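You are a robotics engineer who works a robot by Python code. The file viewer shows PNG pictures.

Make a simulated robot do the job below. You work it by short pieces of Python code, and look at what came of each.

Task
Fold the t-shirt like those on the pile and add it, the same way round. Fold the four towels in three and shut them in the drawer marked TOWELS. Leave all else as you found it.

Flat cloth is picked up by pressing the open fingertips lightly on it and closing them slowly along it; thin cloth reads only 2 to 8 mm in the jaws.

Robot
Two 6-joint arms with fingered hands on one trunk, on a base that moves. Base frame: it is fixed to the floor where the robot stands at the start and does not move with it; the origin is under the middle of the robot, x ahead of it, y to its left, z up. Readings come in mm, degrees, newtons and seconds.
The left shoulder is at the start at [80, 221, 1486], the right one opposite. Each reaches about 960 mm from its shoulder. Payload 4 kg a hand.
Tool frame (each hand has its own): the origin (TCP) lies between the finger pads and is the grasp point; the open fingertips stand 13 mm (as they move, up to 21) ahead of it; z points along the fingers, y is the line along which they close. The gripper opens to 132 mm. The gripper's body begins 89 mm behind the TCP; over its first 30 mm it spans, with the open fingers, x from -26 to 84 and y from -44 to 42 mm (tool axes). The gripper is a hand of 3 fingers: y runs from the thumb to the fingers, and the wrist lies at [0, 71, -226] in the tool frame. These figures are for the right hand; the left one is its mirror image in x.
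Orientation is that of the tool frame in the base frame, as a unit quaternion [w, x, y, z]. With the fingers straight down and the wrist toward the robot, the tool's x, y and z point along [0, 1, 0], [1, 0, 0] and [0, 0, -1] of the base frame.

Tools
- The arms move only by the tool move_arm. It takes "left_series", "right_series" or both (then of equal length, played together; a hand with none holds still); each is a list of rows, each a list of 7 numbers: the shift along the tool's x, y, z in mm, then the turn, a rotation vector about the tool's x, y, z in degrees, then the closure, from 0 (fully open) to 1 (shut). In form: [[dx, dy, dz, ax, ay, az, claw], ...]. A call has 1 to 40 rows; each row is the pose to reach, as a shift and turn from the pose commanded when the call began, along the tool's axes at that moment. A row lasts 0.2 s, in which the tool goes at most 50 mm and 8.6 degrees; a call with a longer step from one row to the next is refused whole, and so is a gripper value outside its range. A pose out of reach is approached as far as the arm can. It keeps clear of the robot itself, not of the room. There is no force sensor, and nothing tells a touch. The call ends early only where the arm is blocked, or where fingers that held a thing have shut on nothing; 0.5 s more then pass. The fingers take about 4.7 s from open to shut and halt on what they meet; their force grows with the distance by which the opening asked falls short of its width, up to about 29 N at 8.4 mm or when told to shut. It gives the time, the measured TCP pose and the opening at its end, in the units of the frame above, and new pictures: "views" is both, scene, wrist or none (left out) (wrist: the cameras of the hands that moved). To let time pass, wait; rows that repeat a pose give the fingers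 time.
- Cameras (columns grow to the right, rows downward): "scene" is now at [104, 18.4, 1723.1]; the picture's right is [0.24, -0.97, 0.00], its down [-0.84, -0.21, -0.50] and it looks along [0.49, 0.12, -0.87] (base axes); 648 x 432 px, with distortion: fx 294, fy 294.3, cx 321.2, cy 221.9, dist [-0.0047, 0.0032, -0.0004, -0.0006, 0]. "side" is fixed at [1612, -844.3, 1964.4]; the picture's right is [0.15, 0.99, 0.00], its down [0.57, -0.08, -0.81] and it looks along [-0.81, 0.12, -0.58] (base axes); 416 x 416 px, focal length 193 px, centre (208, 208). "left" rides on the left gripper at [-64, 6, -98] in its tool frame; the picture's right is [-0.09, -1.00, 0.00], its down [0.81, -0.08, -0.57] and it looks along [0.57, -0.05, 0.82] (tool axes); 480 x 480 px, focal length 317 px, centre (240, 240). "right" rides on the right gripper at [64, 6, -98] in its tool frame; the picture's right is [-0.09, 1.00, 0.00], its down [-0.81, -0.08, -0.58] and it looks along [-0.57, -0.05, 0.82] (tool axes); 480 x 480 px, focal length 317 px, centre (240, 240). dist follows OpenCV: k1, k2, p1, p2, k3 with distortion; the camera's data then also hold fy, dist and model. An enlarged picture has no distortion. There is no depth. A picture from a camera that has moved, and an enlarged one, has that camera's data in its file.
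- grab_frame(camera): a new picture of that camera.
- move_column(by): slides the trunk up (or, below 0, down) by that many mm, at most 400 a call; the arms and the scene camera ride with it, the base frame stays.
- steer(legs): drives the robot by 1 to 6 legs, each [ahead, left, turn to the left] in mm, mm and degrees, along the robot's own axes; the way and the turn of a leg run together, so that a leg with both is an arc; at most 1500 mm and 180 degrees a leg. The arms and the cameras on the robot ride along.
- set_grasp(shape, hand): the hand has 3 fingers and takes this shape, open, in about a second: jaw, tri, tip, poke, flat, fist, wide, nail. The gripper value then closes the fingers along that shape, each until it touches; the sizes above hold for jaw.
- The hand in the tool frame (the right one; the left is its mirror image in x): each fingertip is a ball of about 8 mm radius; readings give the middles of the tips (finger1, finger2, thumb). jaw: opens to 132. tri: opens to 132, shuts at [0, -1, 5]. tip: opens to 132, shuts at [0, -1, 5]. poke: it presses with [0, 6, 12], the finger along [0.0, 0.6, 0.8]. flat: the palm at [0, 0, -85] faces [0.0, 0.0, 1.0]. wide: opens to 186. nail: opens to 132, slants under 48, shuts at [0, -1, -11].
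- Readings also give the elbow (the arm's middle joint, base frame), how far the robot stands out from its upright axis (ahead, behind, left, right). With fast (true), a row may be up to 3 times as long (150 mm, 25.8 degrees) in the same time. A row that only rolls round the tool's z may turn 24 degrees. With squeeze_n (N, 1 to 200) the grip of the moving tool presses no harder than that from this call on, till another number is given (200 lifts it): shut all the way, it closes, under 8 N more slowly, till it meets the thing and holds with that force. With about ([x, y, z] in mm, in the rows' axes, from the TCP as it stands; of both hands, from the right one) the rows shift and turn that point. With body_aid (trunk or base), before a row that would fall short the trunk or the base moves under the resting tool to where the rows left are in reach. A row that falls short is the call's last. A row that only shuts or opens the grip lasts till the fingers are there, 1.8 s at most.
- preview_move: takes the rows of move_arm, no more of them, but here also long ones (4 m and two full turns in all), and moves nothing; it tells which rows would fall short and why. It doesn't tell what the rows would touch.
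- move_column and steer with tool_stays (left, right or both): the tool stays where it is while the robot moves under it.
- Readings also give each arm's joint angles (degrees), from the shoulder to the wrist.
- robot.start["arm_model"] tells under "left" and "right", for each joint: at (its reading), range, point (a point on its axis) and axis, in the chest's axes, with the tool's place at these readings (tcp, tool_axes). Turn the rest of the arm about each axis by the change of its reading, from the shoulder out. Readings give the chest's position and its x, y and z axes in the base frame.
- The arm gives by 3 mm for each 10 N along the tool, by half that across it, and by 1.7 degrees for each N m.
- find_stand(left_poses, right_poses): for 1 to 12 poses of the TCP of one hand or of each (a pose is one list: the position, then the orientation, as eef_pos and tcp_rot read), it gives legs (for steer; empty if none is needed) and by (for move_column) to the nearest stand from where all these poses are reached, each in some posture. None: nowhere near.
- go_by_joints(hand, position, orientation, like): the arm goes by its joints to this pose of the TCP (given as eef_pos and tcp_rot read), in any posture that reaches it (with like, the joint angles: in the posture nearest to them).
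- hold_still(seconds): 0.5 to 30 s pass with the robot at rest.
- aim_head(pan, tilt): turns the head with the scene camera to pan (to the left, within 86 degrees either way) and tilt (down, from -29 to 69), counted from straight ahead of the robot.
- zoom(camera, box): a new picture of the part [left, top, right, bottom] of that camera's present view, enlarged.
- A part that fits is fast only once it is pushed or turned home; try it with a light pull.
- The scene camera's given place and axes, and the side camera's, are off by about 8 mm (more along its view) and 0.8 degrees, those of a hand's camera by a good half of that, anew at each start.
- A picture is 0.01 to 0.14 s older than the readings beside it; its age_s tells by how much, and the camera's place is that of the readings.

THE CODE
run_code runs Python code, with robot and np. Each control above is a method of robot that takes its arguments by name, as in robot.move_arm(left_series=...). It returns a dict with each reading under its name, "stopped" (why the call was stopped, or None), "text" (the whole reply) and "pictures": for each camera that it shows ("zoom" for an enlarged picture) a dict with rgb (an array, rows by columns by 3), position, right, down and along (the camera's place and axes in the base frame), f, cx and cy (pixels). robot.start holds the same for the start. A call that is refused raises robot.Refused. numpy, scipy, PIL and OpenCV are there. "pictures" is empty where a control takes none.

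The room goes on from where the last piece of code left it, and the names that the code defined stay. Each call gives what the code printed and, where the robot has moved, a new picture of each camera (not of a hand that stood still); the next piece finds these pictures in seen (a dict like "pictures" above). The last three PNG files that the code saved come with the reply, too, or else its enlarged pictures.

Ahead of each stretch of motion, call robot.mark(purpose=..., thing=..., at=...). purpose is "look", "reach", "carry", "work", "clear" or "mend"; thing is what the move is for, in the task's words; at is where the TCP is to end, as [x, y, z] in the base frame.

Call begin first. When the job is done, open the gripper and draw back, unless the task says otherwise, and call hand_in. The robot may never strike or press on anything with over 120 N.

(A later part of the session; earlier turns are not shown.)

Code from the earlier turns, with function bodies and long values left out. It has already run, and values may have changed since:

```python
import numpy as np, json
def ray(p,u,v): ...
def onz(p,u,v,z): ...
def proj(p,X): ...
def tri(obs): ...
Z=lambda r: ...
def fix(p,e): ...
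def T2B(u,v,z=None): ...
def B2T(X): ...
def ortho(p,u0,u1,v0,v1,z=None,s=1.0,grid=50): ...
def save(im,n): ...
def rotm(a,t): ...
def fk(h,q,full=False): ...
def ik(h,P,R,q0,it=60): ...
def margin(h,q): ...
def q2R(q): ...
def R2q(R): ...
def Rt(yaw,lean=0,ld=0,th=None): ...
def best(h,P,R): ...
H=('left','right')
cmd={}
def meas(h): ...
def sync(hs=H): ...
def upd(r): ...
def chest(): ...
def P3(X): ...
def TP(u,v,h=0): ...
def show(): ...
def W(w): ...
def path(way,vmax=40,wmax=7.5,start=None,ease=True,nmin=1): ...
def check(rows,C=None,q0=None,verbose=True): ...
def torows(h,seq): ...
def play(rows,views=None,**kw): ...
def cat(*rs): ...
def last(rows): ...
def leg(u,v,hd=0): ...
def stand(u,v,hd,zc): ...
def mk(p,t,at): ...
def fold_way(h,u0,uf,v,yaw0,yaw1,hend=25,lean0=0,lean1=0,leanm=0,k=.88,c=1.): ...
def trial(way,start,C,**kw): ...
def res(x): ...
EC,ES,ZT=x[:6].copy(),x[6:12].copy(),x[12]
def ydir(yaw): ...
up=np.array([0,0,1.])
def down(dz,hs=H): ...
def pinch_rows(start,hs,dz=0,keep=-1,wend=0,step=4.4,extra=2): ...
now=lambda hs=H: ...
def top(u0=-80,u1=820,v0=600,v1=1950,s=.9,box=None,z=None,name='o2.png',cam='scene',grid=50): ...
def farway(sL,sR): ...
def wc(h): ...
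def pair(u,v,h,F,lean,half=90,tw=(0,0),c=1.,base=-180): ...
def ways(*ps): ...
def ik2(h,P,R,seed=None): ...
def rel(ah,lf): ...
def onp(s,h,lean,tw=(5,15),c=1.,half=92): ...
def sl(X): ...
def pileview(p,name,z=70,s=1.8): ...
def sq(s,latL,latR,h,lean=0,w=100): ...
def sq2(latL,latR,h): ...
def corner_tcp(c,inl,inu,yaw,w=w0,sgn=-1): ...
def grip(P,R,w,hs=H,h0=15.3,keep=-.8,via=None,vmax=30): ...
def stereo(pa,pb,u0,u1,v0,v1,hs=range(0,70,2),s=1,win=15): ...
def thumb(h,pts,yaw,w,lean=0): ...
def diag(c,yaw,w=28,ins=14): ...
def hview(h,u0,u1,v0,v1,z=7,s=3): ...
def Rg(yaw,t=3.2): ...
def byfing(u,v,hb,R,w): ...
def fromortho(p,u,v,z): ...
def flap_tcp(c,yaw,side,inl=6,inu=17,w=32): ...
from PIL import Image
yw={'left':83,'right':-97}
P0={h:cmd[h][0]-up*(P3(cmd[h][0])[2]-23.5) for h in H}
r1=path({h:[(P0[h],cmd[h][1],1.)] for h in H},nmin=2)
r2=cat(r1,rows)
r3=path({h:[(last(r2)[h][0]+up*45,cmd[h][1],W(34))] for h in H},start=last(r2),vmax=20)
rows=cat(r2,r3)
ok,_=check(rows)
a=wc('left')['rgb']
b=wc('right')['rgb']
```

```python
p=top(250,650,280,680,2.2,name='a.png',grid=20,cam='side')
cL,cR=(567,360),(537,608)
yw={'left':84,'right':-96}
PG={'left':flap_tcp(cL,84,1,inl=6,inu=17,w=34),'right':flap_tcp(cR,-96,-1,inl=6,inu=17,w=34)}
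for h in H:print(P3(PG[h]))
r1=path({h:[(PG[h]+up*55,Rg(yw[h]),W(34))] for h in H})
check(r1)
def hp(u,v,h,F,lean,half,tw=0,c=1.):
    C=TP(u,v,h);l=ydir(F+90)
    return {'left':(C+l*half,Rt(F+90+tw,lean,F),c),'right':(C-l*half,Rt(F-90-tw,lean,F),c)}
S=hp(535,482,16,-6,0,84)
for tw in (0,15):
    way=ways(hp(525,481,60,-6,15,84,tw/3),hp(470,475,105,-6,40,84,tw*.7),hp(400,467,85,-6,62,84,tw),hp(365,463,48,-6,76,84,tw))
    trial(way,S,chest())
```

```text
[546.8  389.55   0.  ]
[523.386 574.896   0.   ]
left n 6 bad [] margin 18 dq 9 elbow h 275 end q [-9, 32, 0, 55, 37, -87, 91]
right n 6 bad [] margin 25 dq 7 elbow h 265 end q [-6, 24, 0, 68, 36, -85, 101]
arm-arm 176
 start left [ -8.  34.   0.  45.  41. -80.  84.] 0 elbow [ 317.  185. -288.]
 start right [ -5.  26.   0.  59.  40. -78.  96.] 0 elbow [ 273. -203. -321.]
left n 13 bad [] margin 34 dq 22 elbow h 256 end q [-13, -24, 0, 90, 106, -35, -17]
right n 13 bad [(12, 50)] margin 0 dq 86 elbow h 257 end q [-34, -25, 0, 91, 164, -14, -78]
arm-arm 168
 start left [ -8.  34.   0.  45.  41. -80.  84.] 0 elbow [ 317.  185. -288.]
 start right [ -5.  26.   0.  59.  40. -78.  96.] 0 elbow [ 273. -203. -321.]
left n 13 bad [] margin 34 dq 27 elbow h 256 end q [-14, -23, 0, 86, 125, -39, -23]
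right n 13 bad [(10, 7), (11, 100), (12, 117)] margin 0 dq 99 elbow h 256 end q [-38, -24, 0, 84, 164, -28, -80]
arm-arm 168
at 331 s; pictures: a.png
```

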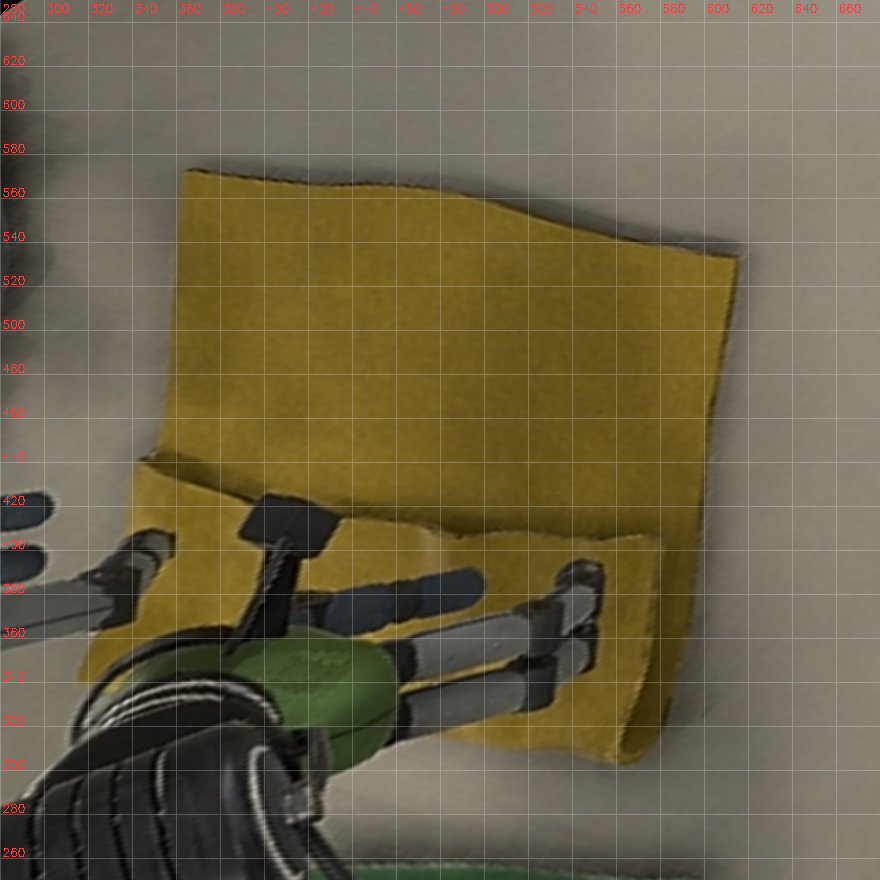

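```python
import io,contextlib
c0,Rc0=chest()
def quiet(f,*a,**k):
    b=io.StringIO()
    with contextlib.redirect_stdout(b): r=f(*a,**k)
    return r,b.getvalue()
for dz in (0,-60,-120):
  for tw in (-15,-8,0):
    way=ways(hp(525,481,60,-6,15,84,tw/3),hp(470,475,105,-6,40,84,tw*.7),hp(400,467,85,-6,62,84,tw),hp(365,463,48,-6,76,84,tw))
    r,t=quiet(trial,way,S,(c0+up*dz,Rc0))
    print(dz,tw,r[0]);print('\n'.join(t.splitlines()[2:]))
```

```text
0 -15 True
left n 13 bad [] margin 32 dq 19 elbow h 257 end q [-13, -24, 0, 94, 84, -32, -9]
right n 13 bad [] margin 36 dq 65 elbow h 256 end q [-33, -26, 0, 95, 111, -2, -24]
arm-arm 167
0 -8 True
left n 13 bad [] margin 33 dq 20 elbow h 257 end q [-13, -24, 0, 92, 95, -34, -13]
right n 13 bad [] margin 1 dq 78 elbow h 256 end q [-33, -26, 0, 93, 163, -7, -71]
arm-arm 167
0 0 False
left n 13 bad [] margin 34 dq 22 elbow h 256 end q [-13, -24, 0, 90, 106, -35, -17]
right n 13 bad [(12, 50)] margin 0 dq 86 elbow h 257 end q [-34, -25, 0, 91, 164, -14, -78]
arm-arm 168
-60 -15 True
left n 13 bad [] margin 24 dq 16 elbow h 197 end q [-13, -28, 0, 107, 70, -34, 8]
right n 13 bad [] margin 27 dq 14 elbow h 196 end q [-33, -29, 0, 107, 13, -9, 74]
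arm-arm 167
-60 -8 True
left n 13 bad [] margin 25 dq 18 elbow h 197 end q [-13, -28, 0, 105, 80, -34, 4]
right n 13 bad [] margin 27 dq 14 elbow h 196 end q [-33, -29, 0, 106, 37, -3, 55]
arm-arm 167
-60 0 True
left n 13 bad [] margin 25 dq 20 elbow h 197 end q [-13, -28, 0, 103, 92, -34, -1]
right n 13 bad [] margin 0 dq 80 elbow h 196 end q [-33, -29, 0, 104, 164, -4, -65]
arm-arm 168
-120 -15 True
left n 13 bad [] margin 17 dq 13 elbow h 136 end q [-13, -30, 0, 118, 59, -38, 22]
right n 13 bad [] margin 18 dq 15 elbow h 137 end q [-33, -31, 0, 119, 6, -18, 81]
arm-arm 167
-120 -8 True
left n 13 bad [] margin 18 dq 15 elbow h 136 end q [-13, -30, 0, 117, 68, -37, 19]
right n 13 bad [] margin 18 dq 14 elbow h 136 end q [-33, -32, 0, 118, 10, -12, 83]
arm-arm 167
-120 0 True
left n 13 bad [] margin 18 dq 17 elbow h 137 end q [-13, -30, 0, 115, 78, -35, 16]
right n 13 bad [] margin 19 dq 14 elbow h 136 end q [-33, -32, 0, 116, 13, -5, 86]
arm-arm 168
at 331 s; pictures: none, as the robot has not moved
```

```python
def hp(u,v,h,F,lean,half,ex=(0,0),c=1.,tw=0):
    C=TP(u,v,h);l=ydir(F+90);a,b=F+ex[0],F+ex[1]
    return {'left':(C+l*half,Rt(a+90+tw,lean,a),c),'right':(C-l*half,Rt(b-90-tw,lean,b),c)}
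for e in (8,12,16):
  for tw in (0,-8):
    way=ways(hp(525,481,60,-6,15,84,(0,e/4),tw=tw/3),hp(470,475,105,-6,40,84,(0,e*.7),tw=tw*.7),hp(400,467,85,-6,62,84,(0,e),tw=tw),hp(365,463,48,-6,76,84,(0,e),tw=tw))
    r,t=quiet(trial,way,S,chest())
    print(e,tw,r[0]);print('\n'.join(t.splitlines()[2:]))
cL,cR=(569,362),(536,610)
PG={'left':flap_tcp(cL,85,1,inl=6,inu=17,w=34),'right':flap_tcp(cR,-97,-1,inl=6,inu=17,w=34)}
yw={'left':85,'right':-97}
mk('reach','yellow towel: far corners',PG['left']+up*16)
r1=path({h:[(PG[h]+up*50,Rg(yw[h]),W(34))] for h in H})
ok,_=check(r1);assert ok
play(r1);show()
a=hview('left',480,620,310,450,z=6.5,s=5);b=hview('right',450,590,520,660,z=6.5,s=5)
save(np.hstack([a,b]),'a.png')
```

```text
8 0 True
left n 13 bad [] margin 34 dq 22 elbow h 256 end q [-13, -24, 0, 90, 106, -35, -17]
right n 13 bad [] margin 36 dq 31 elbow h 257 end q [-23, -26, 0, 91, 123, -23, -30]
arm-arm 168
8 -8 True
left n 13 bad [] margin 33 dq 20 elbow h 257 end q [-13, -24, 0, 92, 95, -34, -13]
right n 13 bad [] margin 36 dq 28 elbow h 256 end q [-23, -26, 0, 93, 107, -21, -20]
arm-arm 168
12 0 True
left n 13 bad [] margin 34 dq 22 elbow h 257 end q [-13, -24, 0, 90, 106, -35, -17]
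right n 13 bad [] margin 36 dq 23 elbow h 256 end q [-17, -26, 0, 91, 111, -31, -21]
arm-arm 168
12 -8 True
left n 13 bad [] margin 33 dq 21 elbow h 257 end q [-13, -24, 0, 92, 95, -34, -13]
right n 13 bad [] margin 36 dq 22 elbow h 256 end q [-17, -26, 0, 93, 99, -29, -16]
arm-arm 168
16 0 True
left n 13 bad [] margin 34 dq 22 elbow h 257 end q [-13, -24, 0, 90, 106, -35, -17]
right n 13 bad [] margin 36 dq 20 elbow h 256 end q [-12, -26, 0, 91, 103, -39, -17]
arm-arm 168
16 -8 True
left n 13 bad [] margin 33 dq 21 elbow h 257 end q [-13, -24, 0, 92, 95, -34, -13]
right n 13 bad [] margin 35 dq 19 elbow h 256 end q [-12, -26, 0, 93, 93, -38, -14]
arm-arm 168
left n 6 bad [] margin 18 dq 9 elbow h 275 end q [-9, 33, 0, 53, 37, -85, 91]
right n 6 bad [] margin 25 dq 7 elbow h 265 end q [-6, 24, 0, 68, 36, -84, 102]
arm-arm 175
left uvh [548.3 391.4  49.6] err [-1.1  0.3 -0.4] w 33.1 tips [[-13.0, 25.2, 4.2], [11.9, 24.8, 4.5], [-0.1, -25.9, 4.1]] q [-9, 32, 0, 55, 37, -86, 91]
right uvh [522.4 577.4  50. ] err [-0.5 -0.9 -0. ] w 33.5 tips [[11.6, 24.6, 5.2], [-11.9, 25.5, 4.9], [-0.4, -25.9, 3.9]] q [-6, 23, 0, 69, 36, -84, 102]
robot uv [-90. 468.] hd 0.3 chest 1430.3 t 332.9
at 333 s; pictures: scene, right, left, side, a.png
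```

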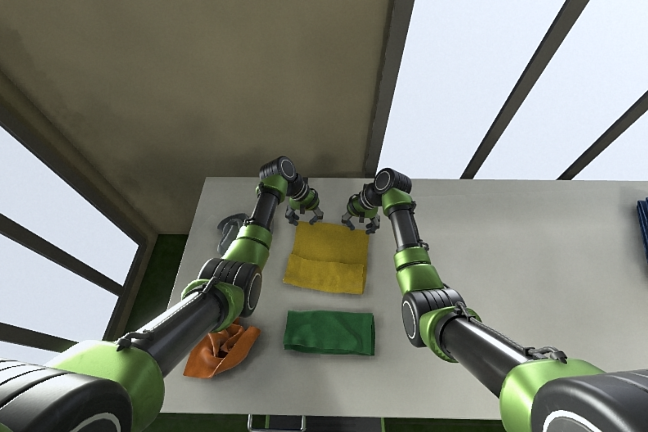

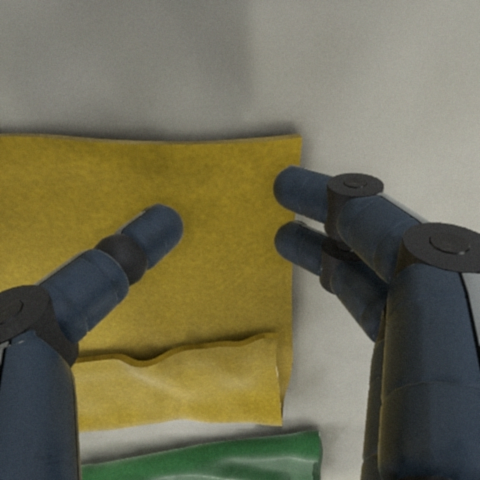

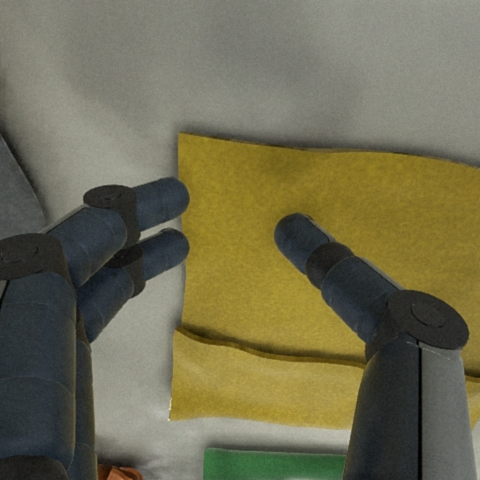

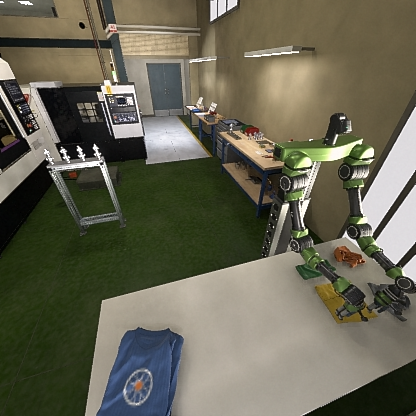

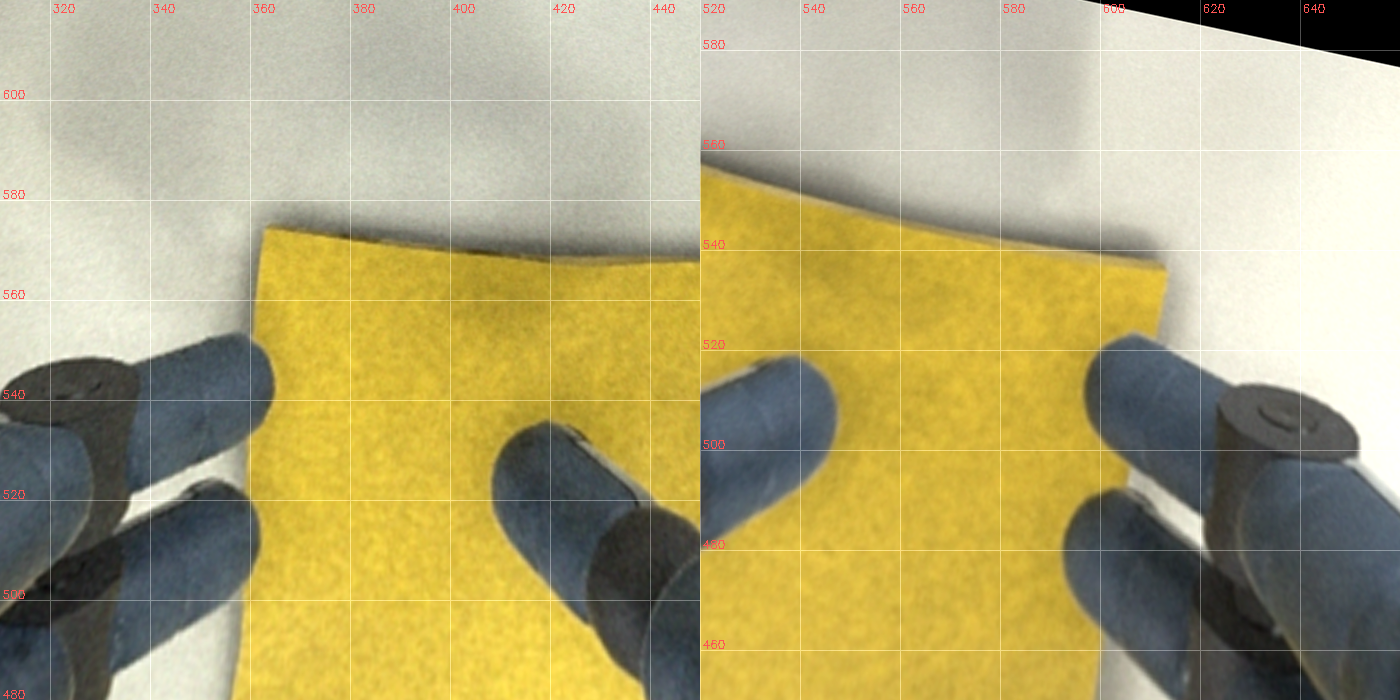

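```python
cL,cR=(574,363),(536.5,613)
yw={'left':85,'right':-99}
PG={'left':flap_tcp(cL,85,1,inl=6,inu=17.5,w=34),'right':flap_tcp(cR,-99,-1,inl=6,inu=17.5,w=34)}
RG={h:Rg(yw[h]) for h in H}
r1=path({h:[(PG[h]+up*30,RG[h],W(34)),(PG[h]+up*15.8,RG[h],W(34))] for h in H},vmax=20)
rows=cat(r1,pinch_rows(last(r1),H,keep=-.7,dz=-.8));ok,_=check(rows);assert ok
play(rows);show()
a=wc('left')['rgb'];b=wc('right')['rgb']
Image.fromarray(np.hstack([a,b])).resize((1440,720)).save('b.png')
```

```text
left n 14 bad [] margin 31 dq 4 elbow h 341 end q [-10, 36, 0, 41, 38, -77, 86]
right n 14 bad [] margin 32 dq 3 elbow h 305 end q [-7, 25, 0, 60, 36, -77, 100]
arm-arm 157
left uvh [552.9 402.3  16.3] err [-0.2  0.9  1.3] w 13.0 tips [[-12.2, 9.4, 3.0], [12.3, 9.2, 3.4], [0.3, -6.5, -0.1]] q [-10, 36, 0, 44, 37, -78, 87]
right uvh [525.5 569.6  16.5] err [-0.1 -0.9  1.5] w 11.5 tips [[11.5, 7.5, 2.1], [-11.8, 7.9, 2.3], [0.7, -4.7, -1.2]] q [-6, 25, 0, 62, 36, -78, 100]
robot uv [-90. 468.] hd 0.3 chest 1430.3 t 336.2
at 336 s; pictures: scene, right, left, side, b.png
```

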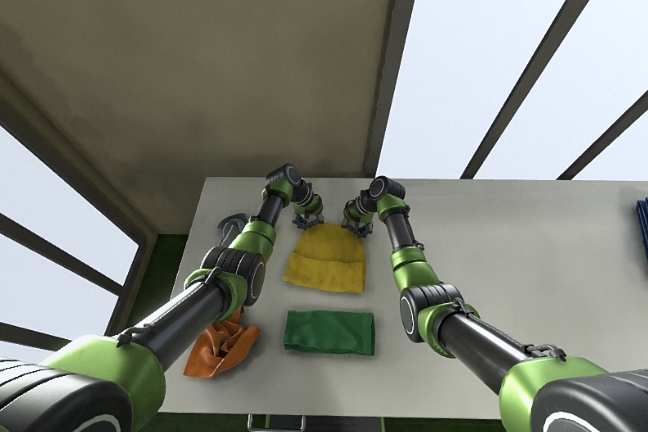

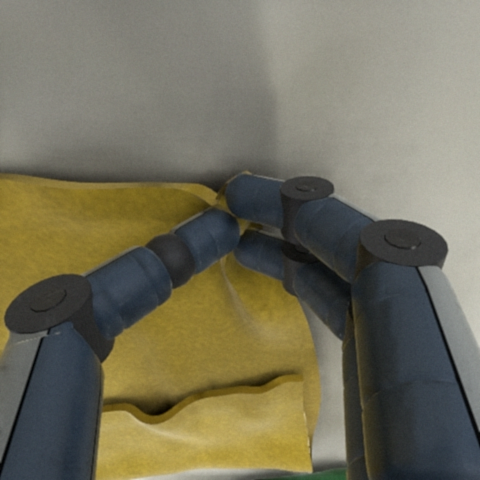

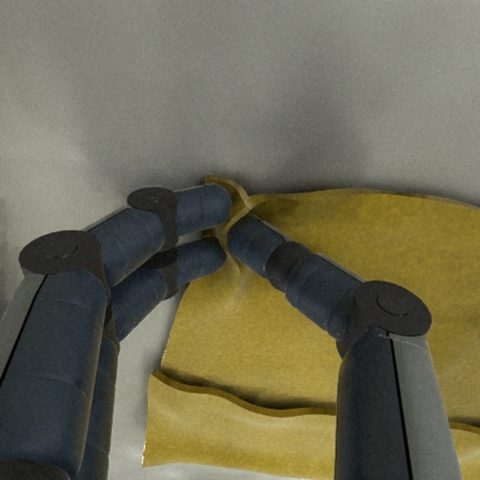

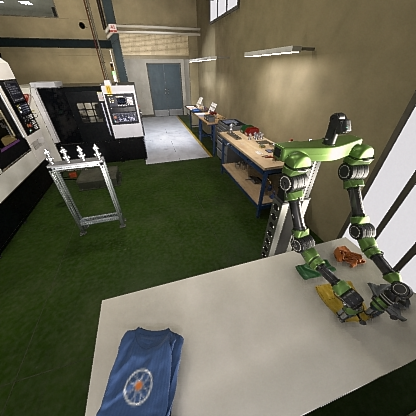

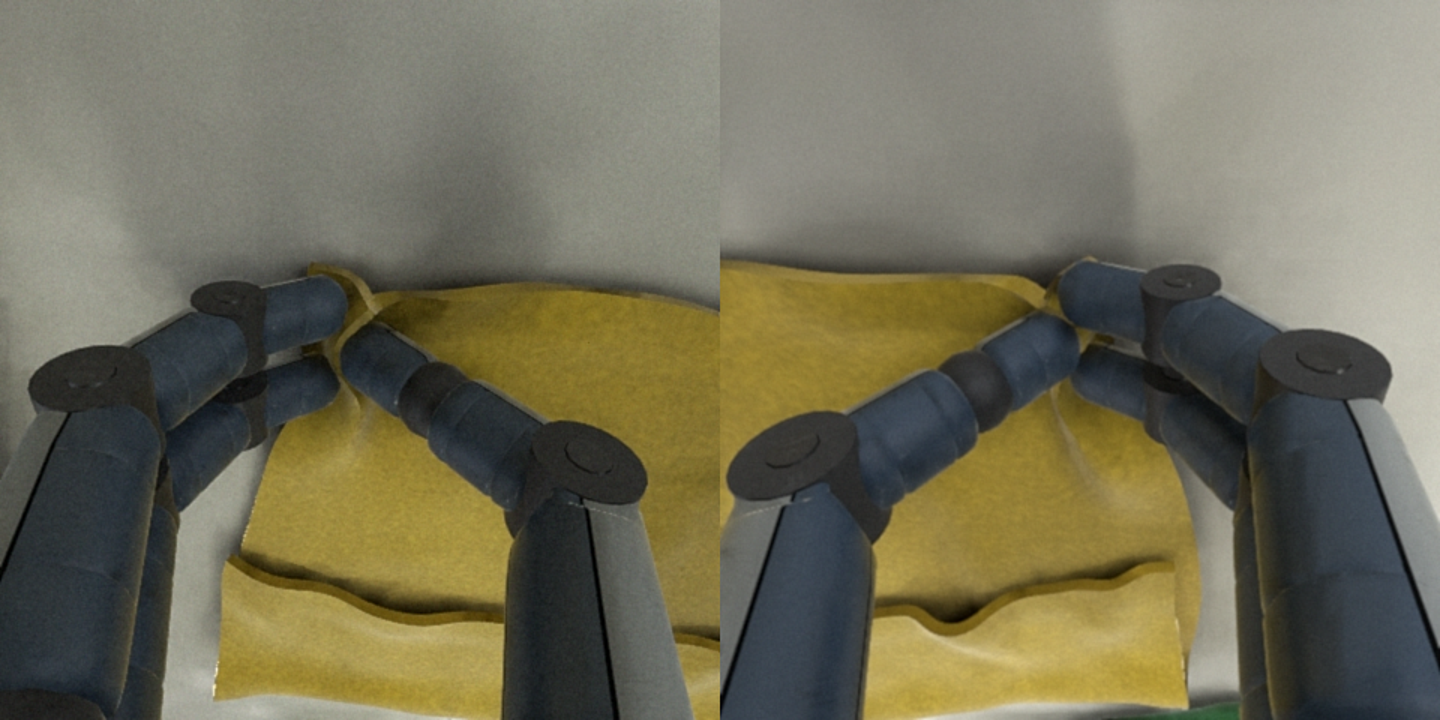

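```python
F=-9
def cs(s,o=(327,455),F=F): return o[0]+s*np.cos(np.radians(F)),o[1]-s*np.sin(np.radians(F))
e=(3,15)
def E(f): return (e[0]*f+3*(1-f),e[1]*f)
way=ways(hp(*cs(202),55,F,10,86,E(.2)),hp(*cs(152),94,F,35,87,E(.6)),hp(*cs(92),92,F,60,88,E(.9)),hp(*cs(56),66,F,73,88,E(1)),hp(*cs(46),52,F,75,88,E(1)))
rows=path(way,vmax=25,wmax=6);ok,_=check(rows);assert ok
pv=robot.preview_move(**{h+'_series':torows(h,rows[h]) for h in H});print(pv['text'][:300])
for h in H:
    P,R,_=rows[h][-1];print(h,'wrist',P3(P+R@np.array([0,71,-226.])).round(0),'palm low',[P3(P+R@np.array([x,0,-119.])).round(0) for x in (-26,26)])
```

```text
left n 16 bad [] margin 33 dq 19 elbow h 256 end q [-11, -23, 0, 91, 101, -37, -12]
right n 16 bad [] margin 36 dq 22 elbow h 256 end q [-16, -26, 0, 93, 107, -31, -16]
arm-arm 159
every row is in reach
left fingertips at the last pose, as now bent (base frame): [[1044.0, 157.0, 860.0], [1038.0, 157.0, 837.0], [1039.0, 141.0, 849.0]]
right fingertips at the last pose, as now bent (base frame): [[1046.0, -36.0, 860.0], [1041.0, -37.0, 837.0], [1036.0, -25.0, 849.0]]
left wrist [177. 282. 110.] palm low [array([279., 364., 108.]), array([265., 363.,  58.])]
right wrist [149. 643. 110.] palm low [array([238., 562.,  58.]), array([251., 560., 108.])]
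at 336 s; pictures: scene, side
```

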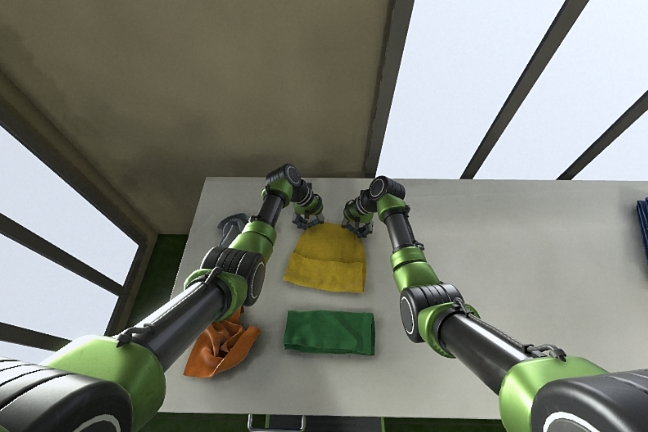

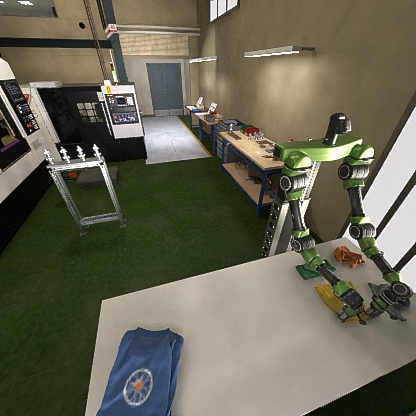

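```python
mk('work','yellow towel: fold the far third over',rows['left'][-1][0])
play(rows);show()
p=top(250,650,280,680,2.2,name='a.png',grid=20,z=ZT+10)
p=top(250,650,280,680,2.2,name='c.png',grid=20,z=ZT+10,cam='side')
a=wc('left')['rgb'];b=wc('right')['rgb']
Image.fromarray(np.hstack([a,b])).resize((1440,720)).save('b.png')
```

```text
left uvh [384.8 374.6  52.5] err [-1.5  0.5  0.5] w 12.2 tips [[-12.0, 7.7, 3.0], [11.9, 7.8, 2.1], [0.3, -6.5, -0.1]] q [-11, -23, 0, 91, 101, -36, -12]
right uvh [358.2 550.2  52.3] err [-0.3 -1.1  0.3] w 7.9 tips [[11.8, 7.4, 2.9], [-12.1, 6.2, 3.1], [-0.6, -4.4, -1.5]] q [-16, -26, 0, 93, 107, -32, -17]
robot uv [-90. 468.] hd 0.3 chest 1430.3 t 340.1
at 341 s; pictures: scene, right, left, side, a.png, c.png, b.png
```

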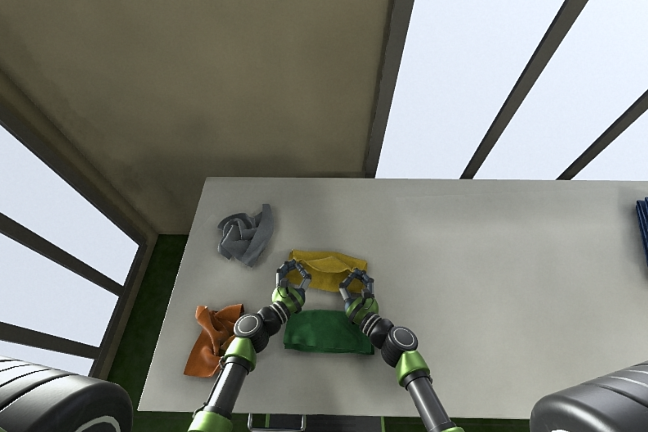

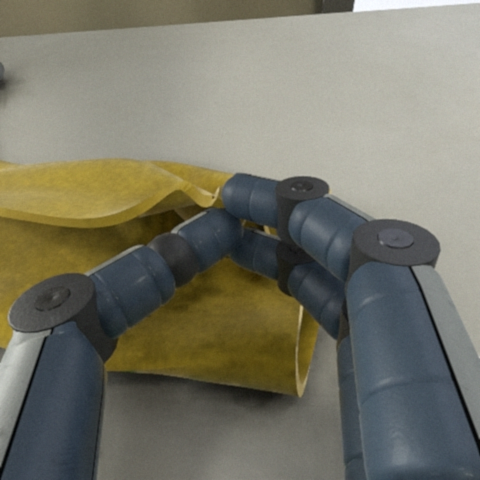

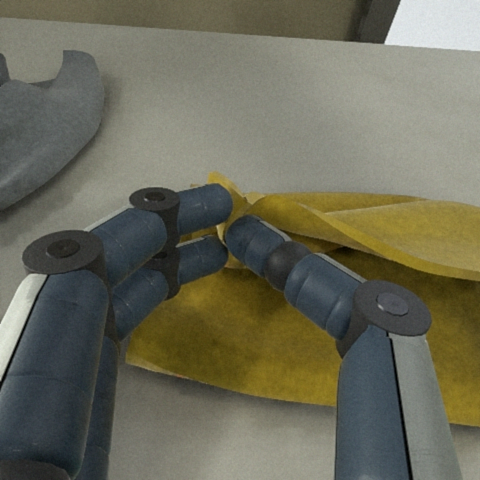

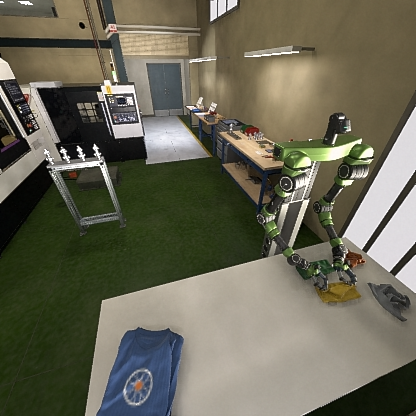

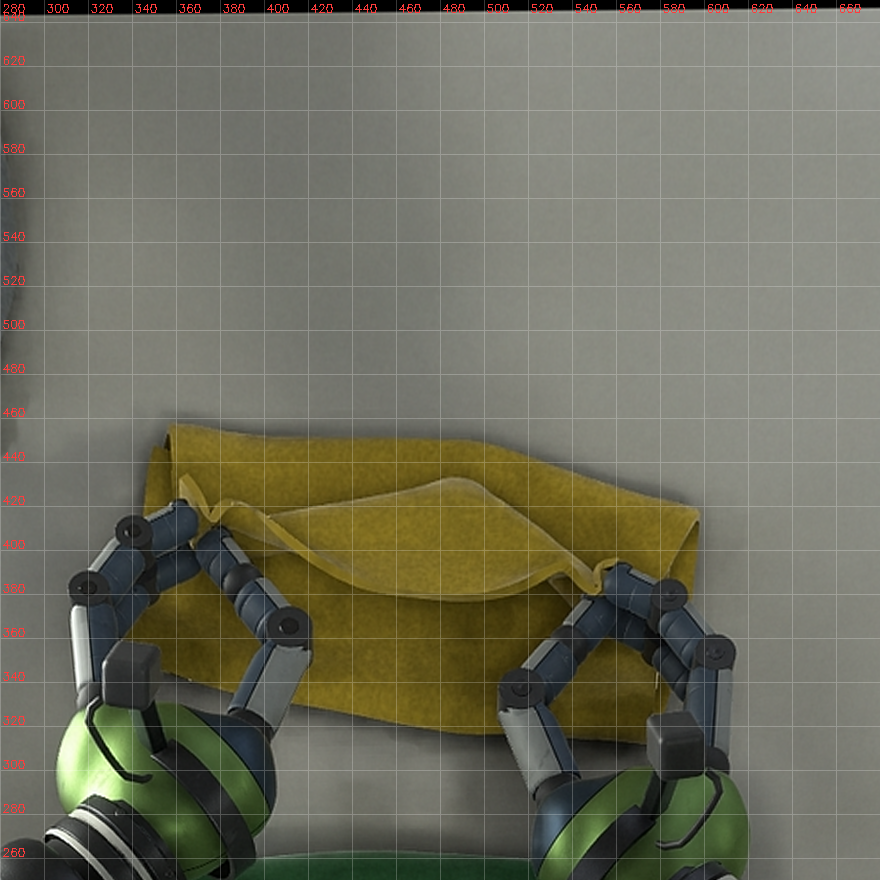

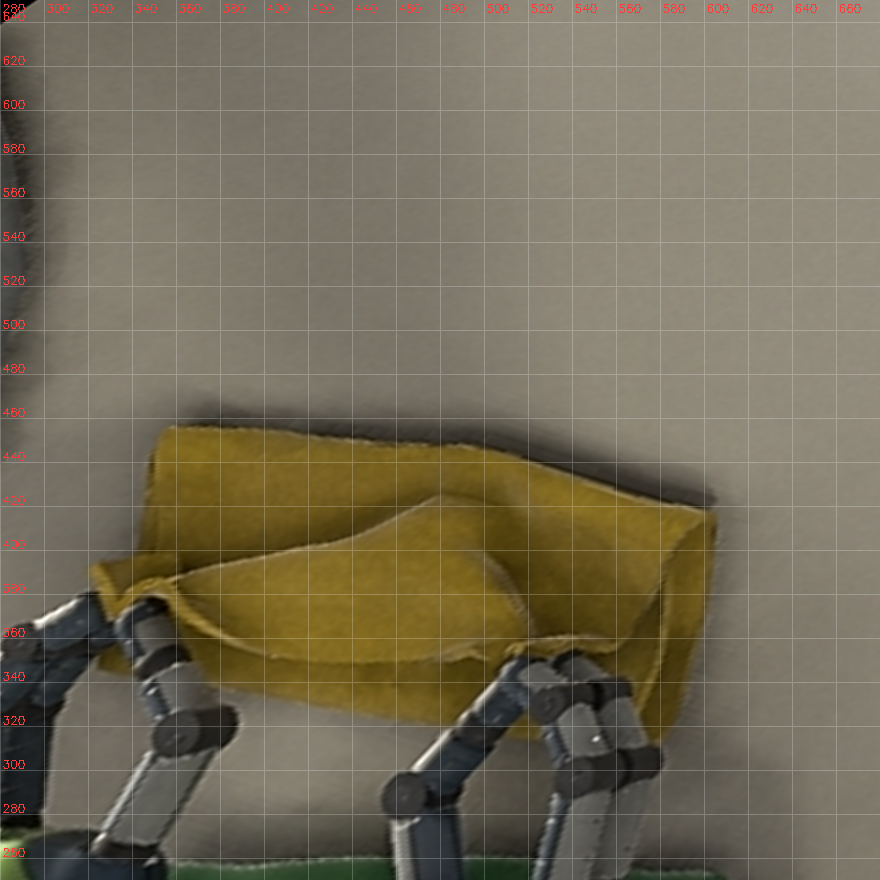

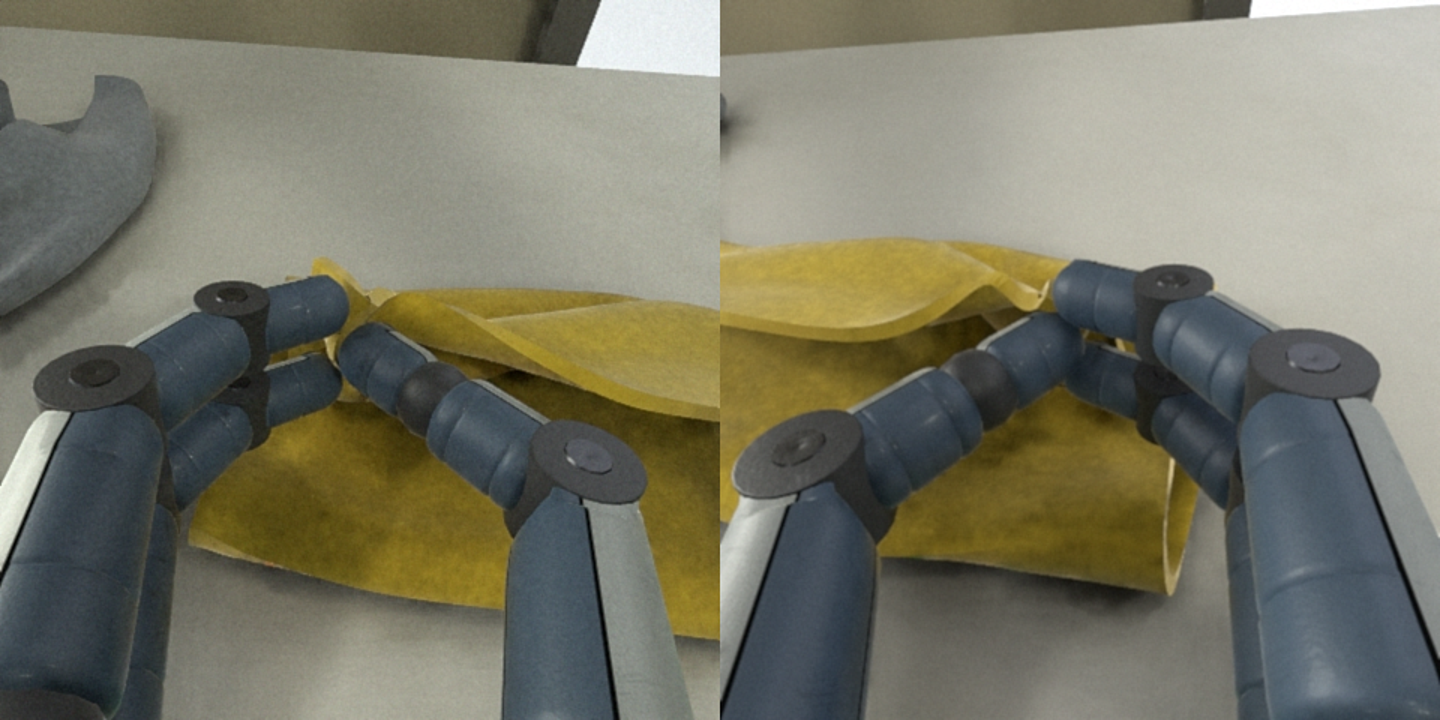

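```python
mk('clear','yellow towel',TP(330,370,110))
N=now()
way={h:[(N[h][0]+N[h][1][:,1]*5-ydir(F)*3-up*3,N[h][1],W(22)),(N[h][0]+N[h][1][:,1]*12-ydir(F)*12-up*2,N[h][1],W(44)),(N[h][0]+N[h][1][:,1]*14-ydir(F)*40+up*18,N[h][1],W(46))] for h in H}
b=hp(*cs(0),120,F,60,112,(6,15),W(46))
for h in H: way[h].append(b[h])
rows=path(way,vmax=25);ok,_=check(rows);assert ok
play(rows);show()
p=top(250,650,280,680,2.2,name='a.png',grid=20,z=ZT+10)
p=top(250,650,280,680,2.2,name='c.png',grid=20,z=ZT+10,cam='side')
```

```text
left n 14 bad [] margin 29 dq 22 elbow h 272 end q [-6, -32, 0, 118, 62, -44, 38]
right n 14 bad [] margin 27 dq 27 elbow h 279 end q [-13, -37, 0, 120, 62, -39, 39]
arm-arm 176
left uvh [344.1 343.6 120. ] err [-0.5  0.7 -0. ] w 45.4 tips [[-12.1, 30.2, 5.3], [12.6, 29.7, 5.1], [0.2, -32.0, 3.8]] q [-6, -33, 0, 118, 61, -44, 39]
right uvh [309.4 566.7 119.4] err [ 0.1 -1.1 -0.6] w 46.4 tips [[11.6, 31.4, 5.1], [-12.0, 30.9, 4.4], [-0.1, -31.1, 3.3]] q [-13, -37, 0, 120, 63, -39, 37]
robot uv [-90. 468.] hd 0.3 chest 1430.3 t 345.3
at 345 s; pictures: scene, right, left, side, a.png, c.png
```

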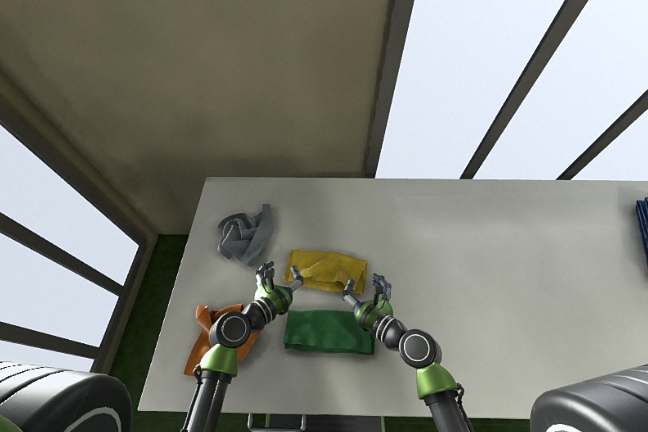

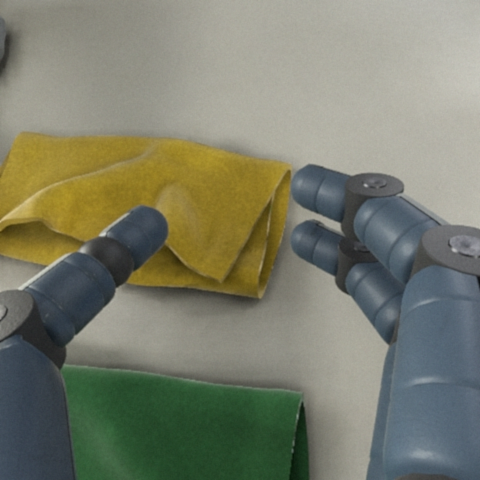

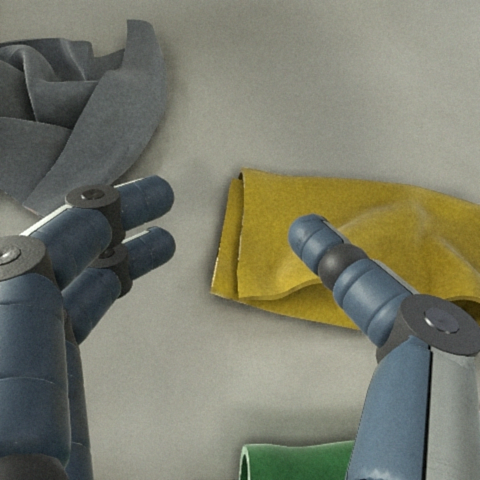

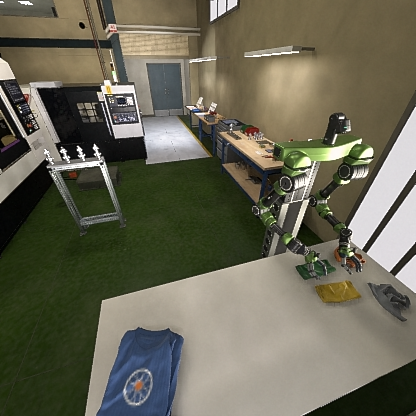

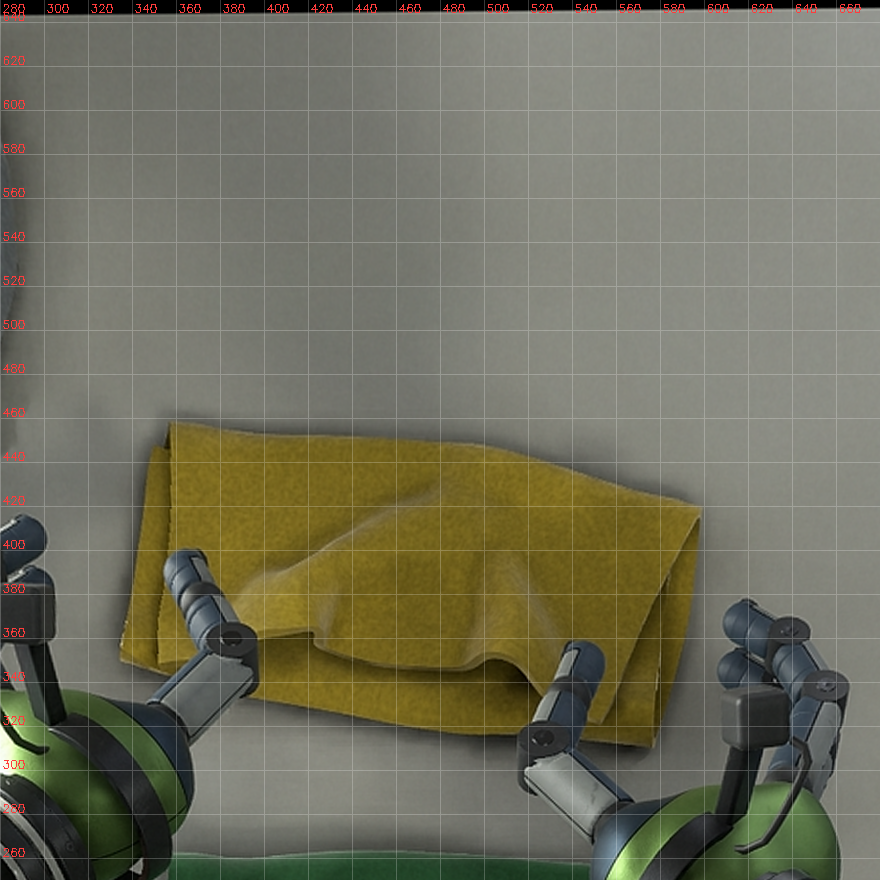

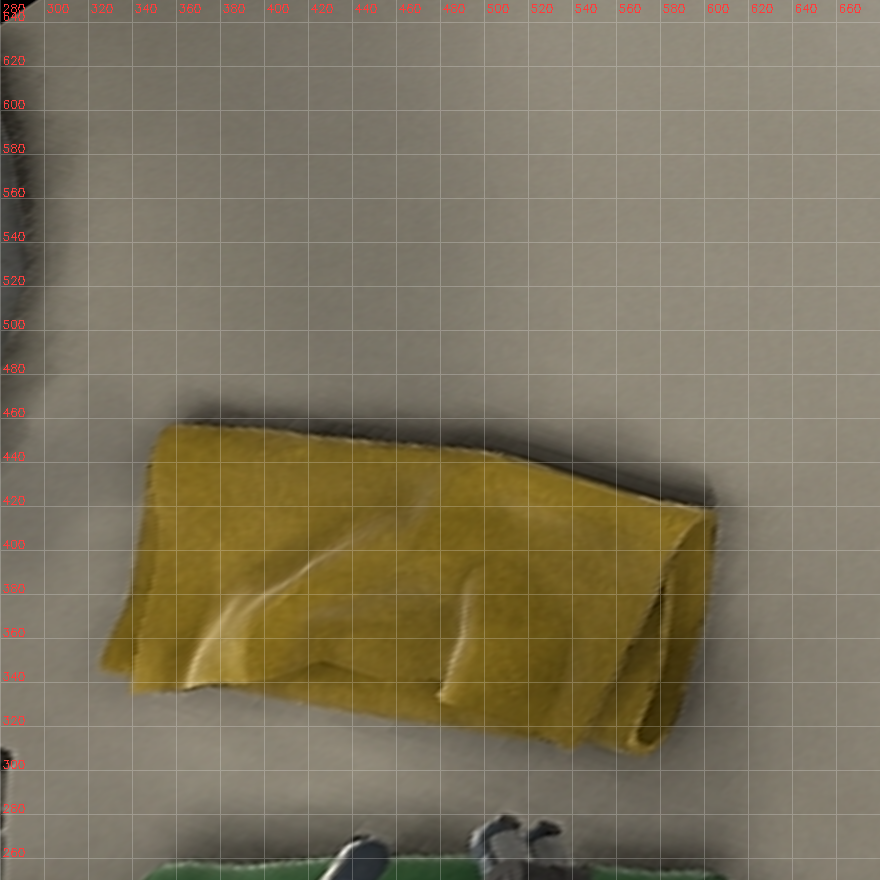

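```python
mk('work','yellow towel: smooth the top flap',TP(364,320,25))
def thumbR(pts,R,w): 
    off=R@np.array([0,-(w+18)/2,4.]);return [(TP(*a)-off,R,W(w)) for a in pts]
RL=Rt(81,12,-9);RR=Rt(-99,12,-9)
wl=thumbR([(360,367,62),(361,367,25)],RL,46);wr=thumbR([(338,541,62),(339,541,25)],RR,46)
r1=path({'left':wl,'right':wr},vmax=25)
r2=path({'left':thumbR([(363,352,25)],RL,46),'right':thumbR([(334,567,25)],RR,46)},start=last(r1),vmax=7,ease=False)
r3=path({'left':thumbR([(363,351,45),(360,345,95)],RL,46),'right':thumbR([(334,568,45),(331,574,95)],RR,46)},start=last(r2),vmax=25)
rows=cat(r1,r2,r3);ok,_=check(rows);assert ok
play(rows);show()
p=top(250,650,280,680,2.2,name='a.png',grid=20,z=ZT+12)
a=wc('left')['rgb'];b=wc('right')['rgb']
Image.fromarray(np.hstack([a,b])).resize((1440,720)).save('b.png')
```

```text
left n 20 bad [] margin 14 dq 8 elbow h 257 end q [2, -5, 0, 112, 42, -101, 85]
right n 20 bad [] margin 23 dq 12 elbow h 259 end q [-4, -14, 0, 120, 36, -85, 103]
arm-arm 224
left uvh [363.6 313.   99.2] err [-0.6  0.2  0.3] w 45.7 tips [[-12.1, 30.2, 5.3], [12.6, 29.7, 5.1], [0.2, -32.0, 3.8]] q [2, -6, 0, 113, 42, -100, 85]
right uvh [324.8 606.3  98.7] err [-0.3 -0.9 -0.2] w 45.7 tips [[11.6, 31.4, 5.1], [-12.0, 30.9, 4.4], [-0.1, -31.1, 3.3]] q [-4, -15, 0, 121, 36, -85, 102]
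robot uv [-90. 468.] hd 0.3 chest 1430.3 t 350.7
at 351 s; pictures: scene, right, left, side, a.png, b.png
```

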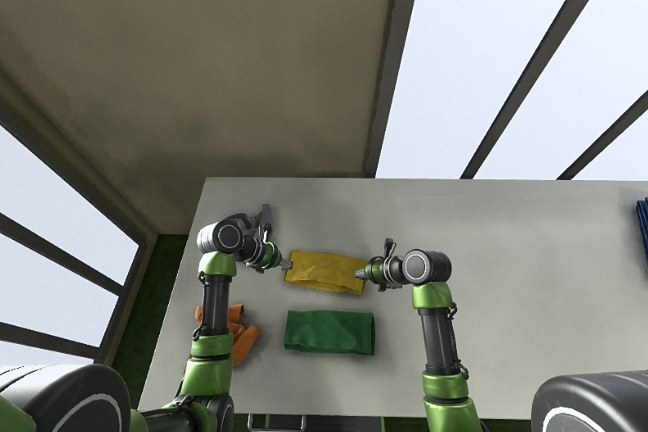

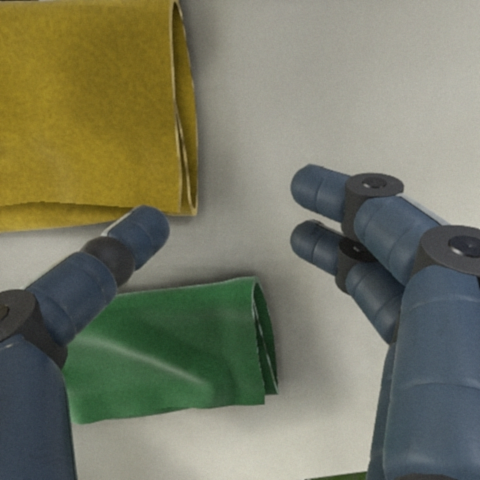

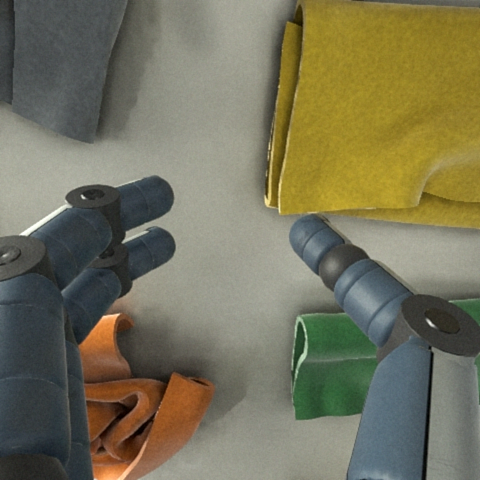

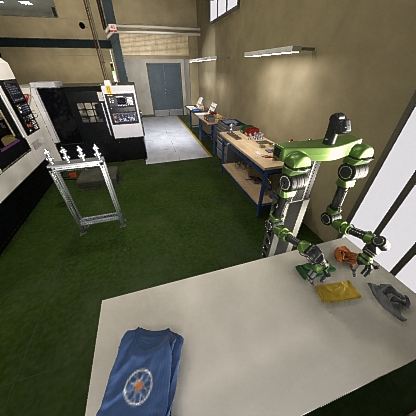

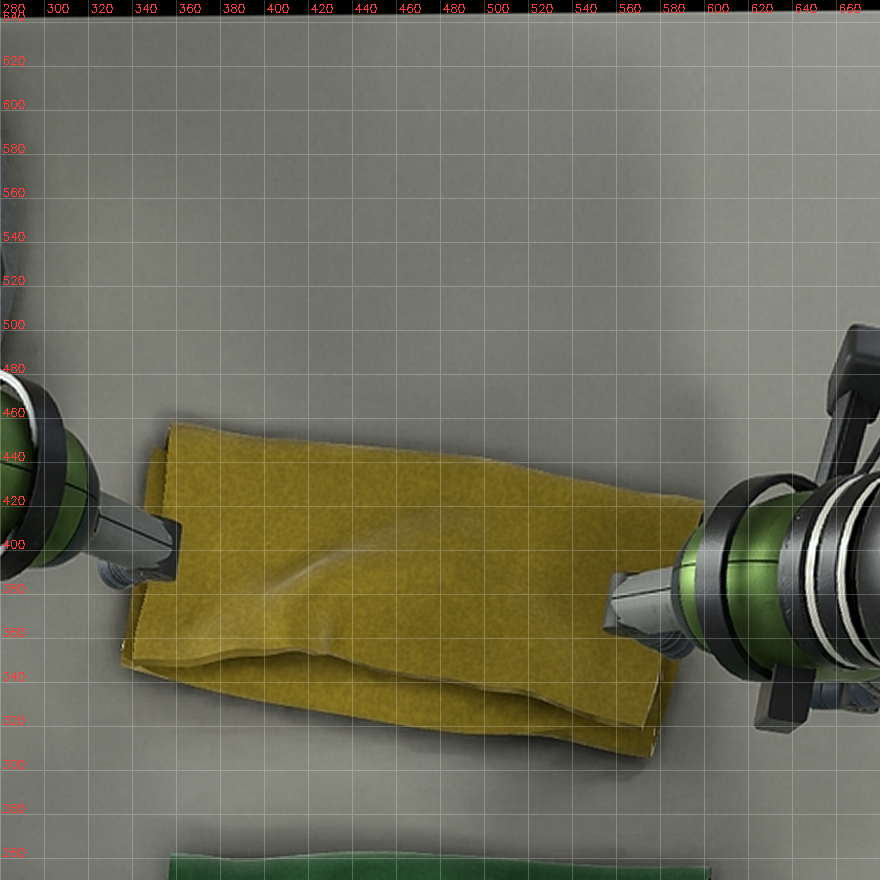

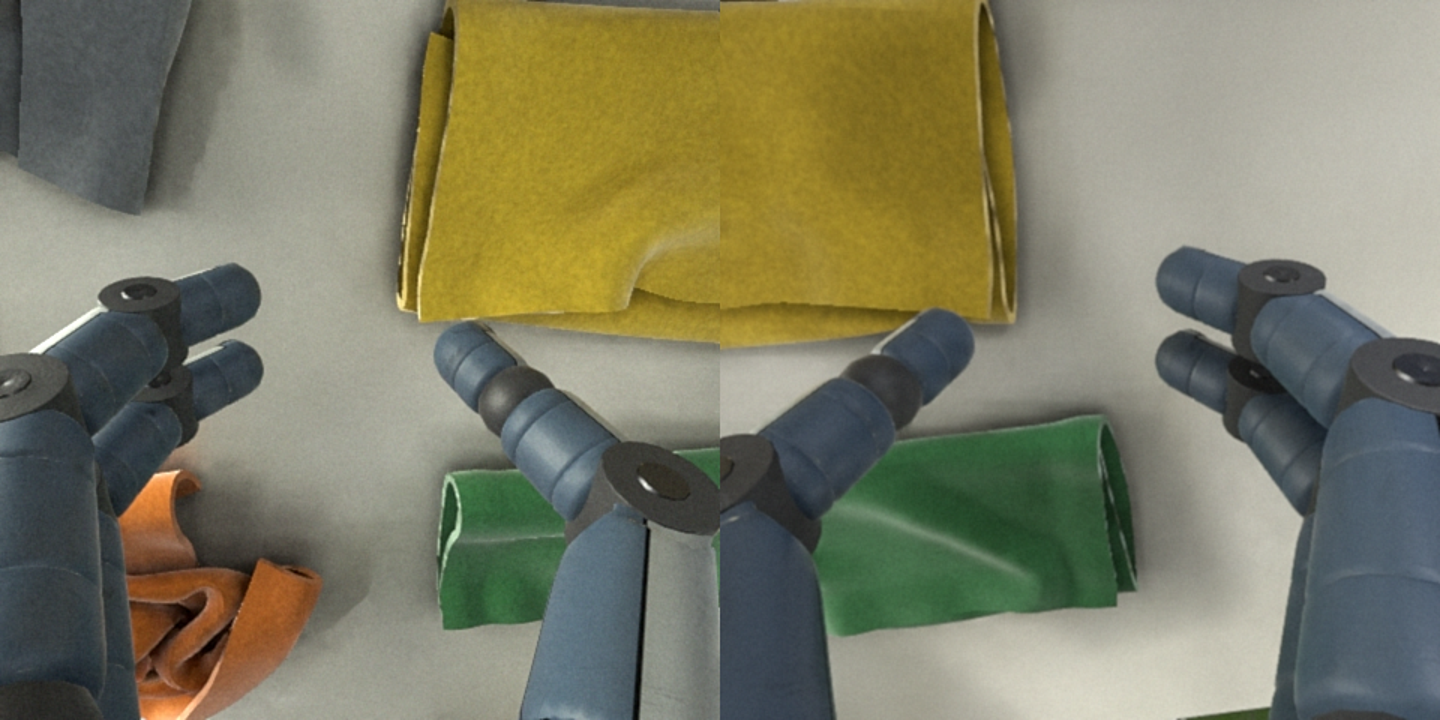

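```python
pS=top(360,700,40,340,3,name='a.png',grid=20,z=ZT+10,cam='side')
pO=top(40,340,40,340,3,name='b.png',grid=20,z=ZT+10,cam='side')
pC=top(40,700,40,340,1.5,name='c.png',grid=50,z=ZT+10)
```

```text
at 351 s; pictures: a.png, b.png, c.png
```

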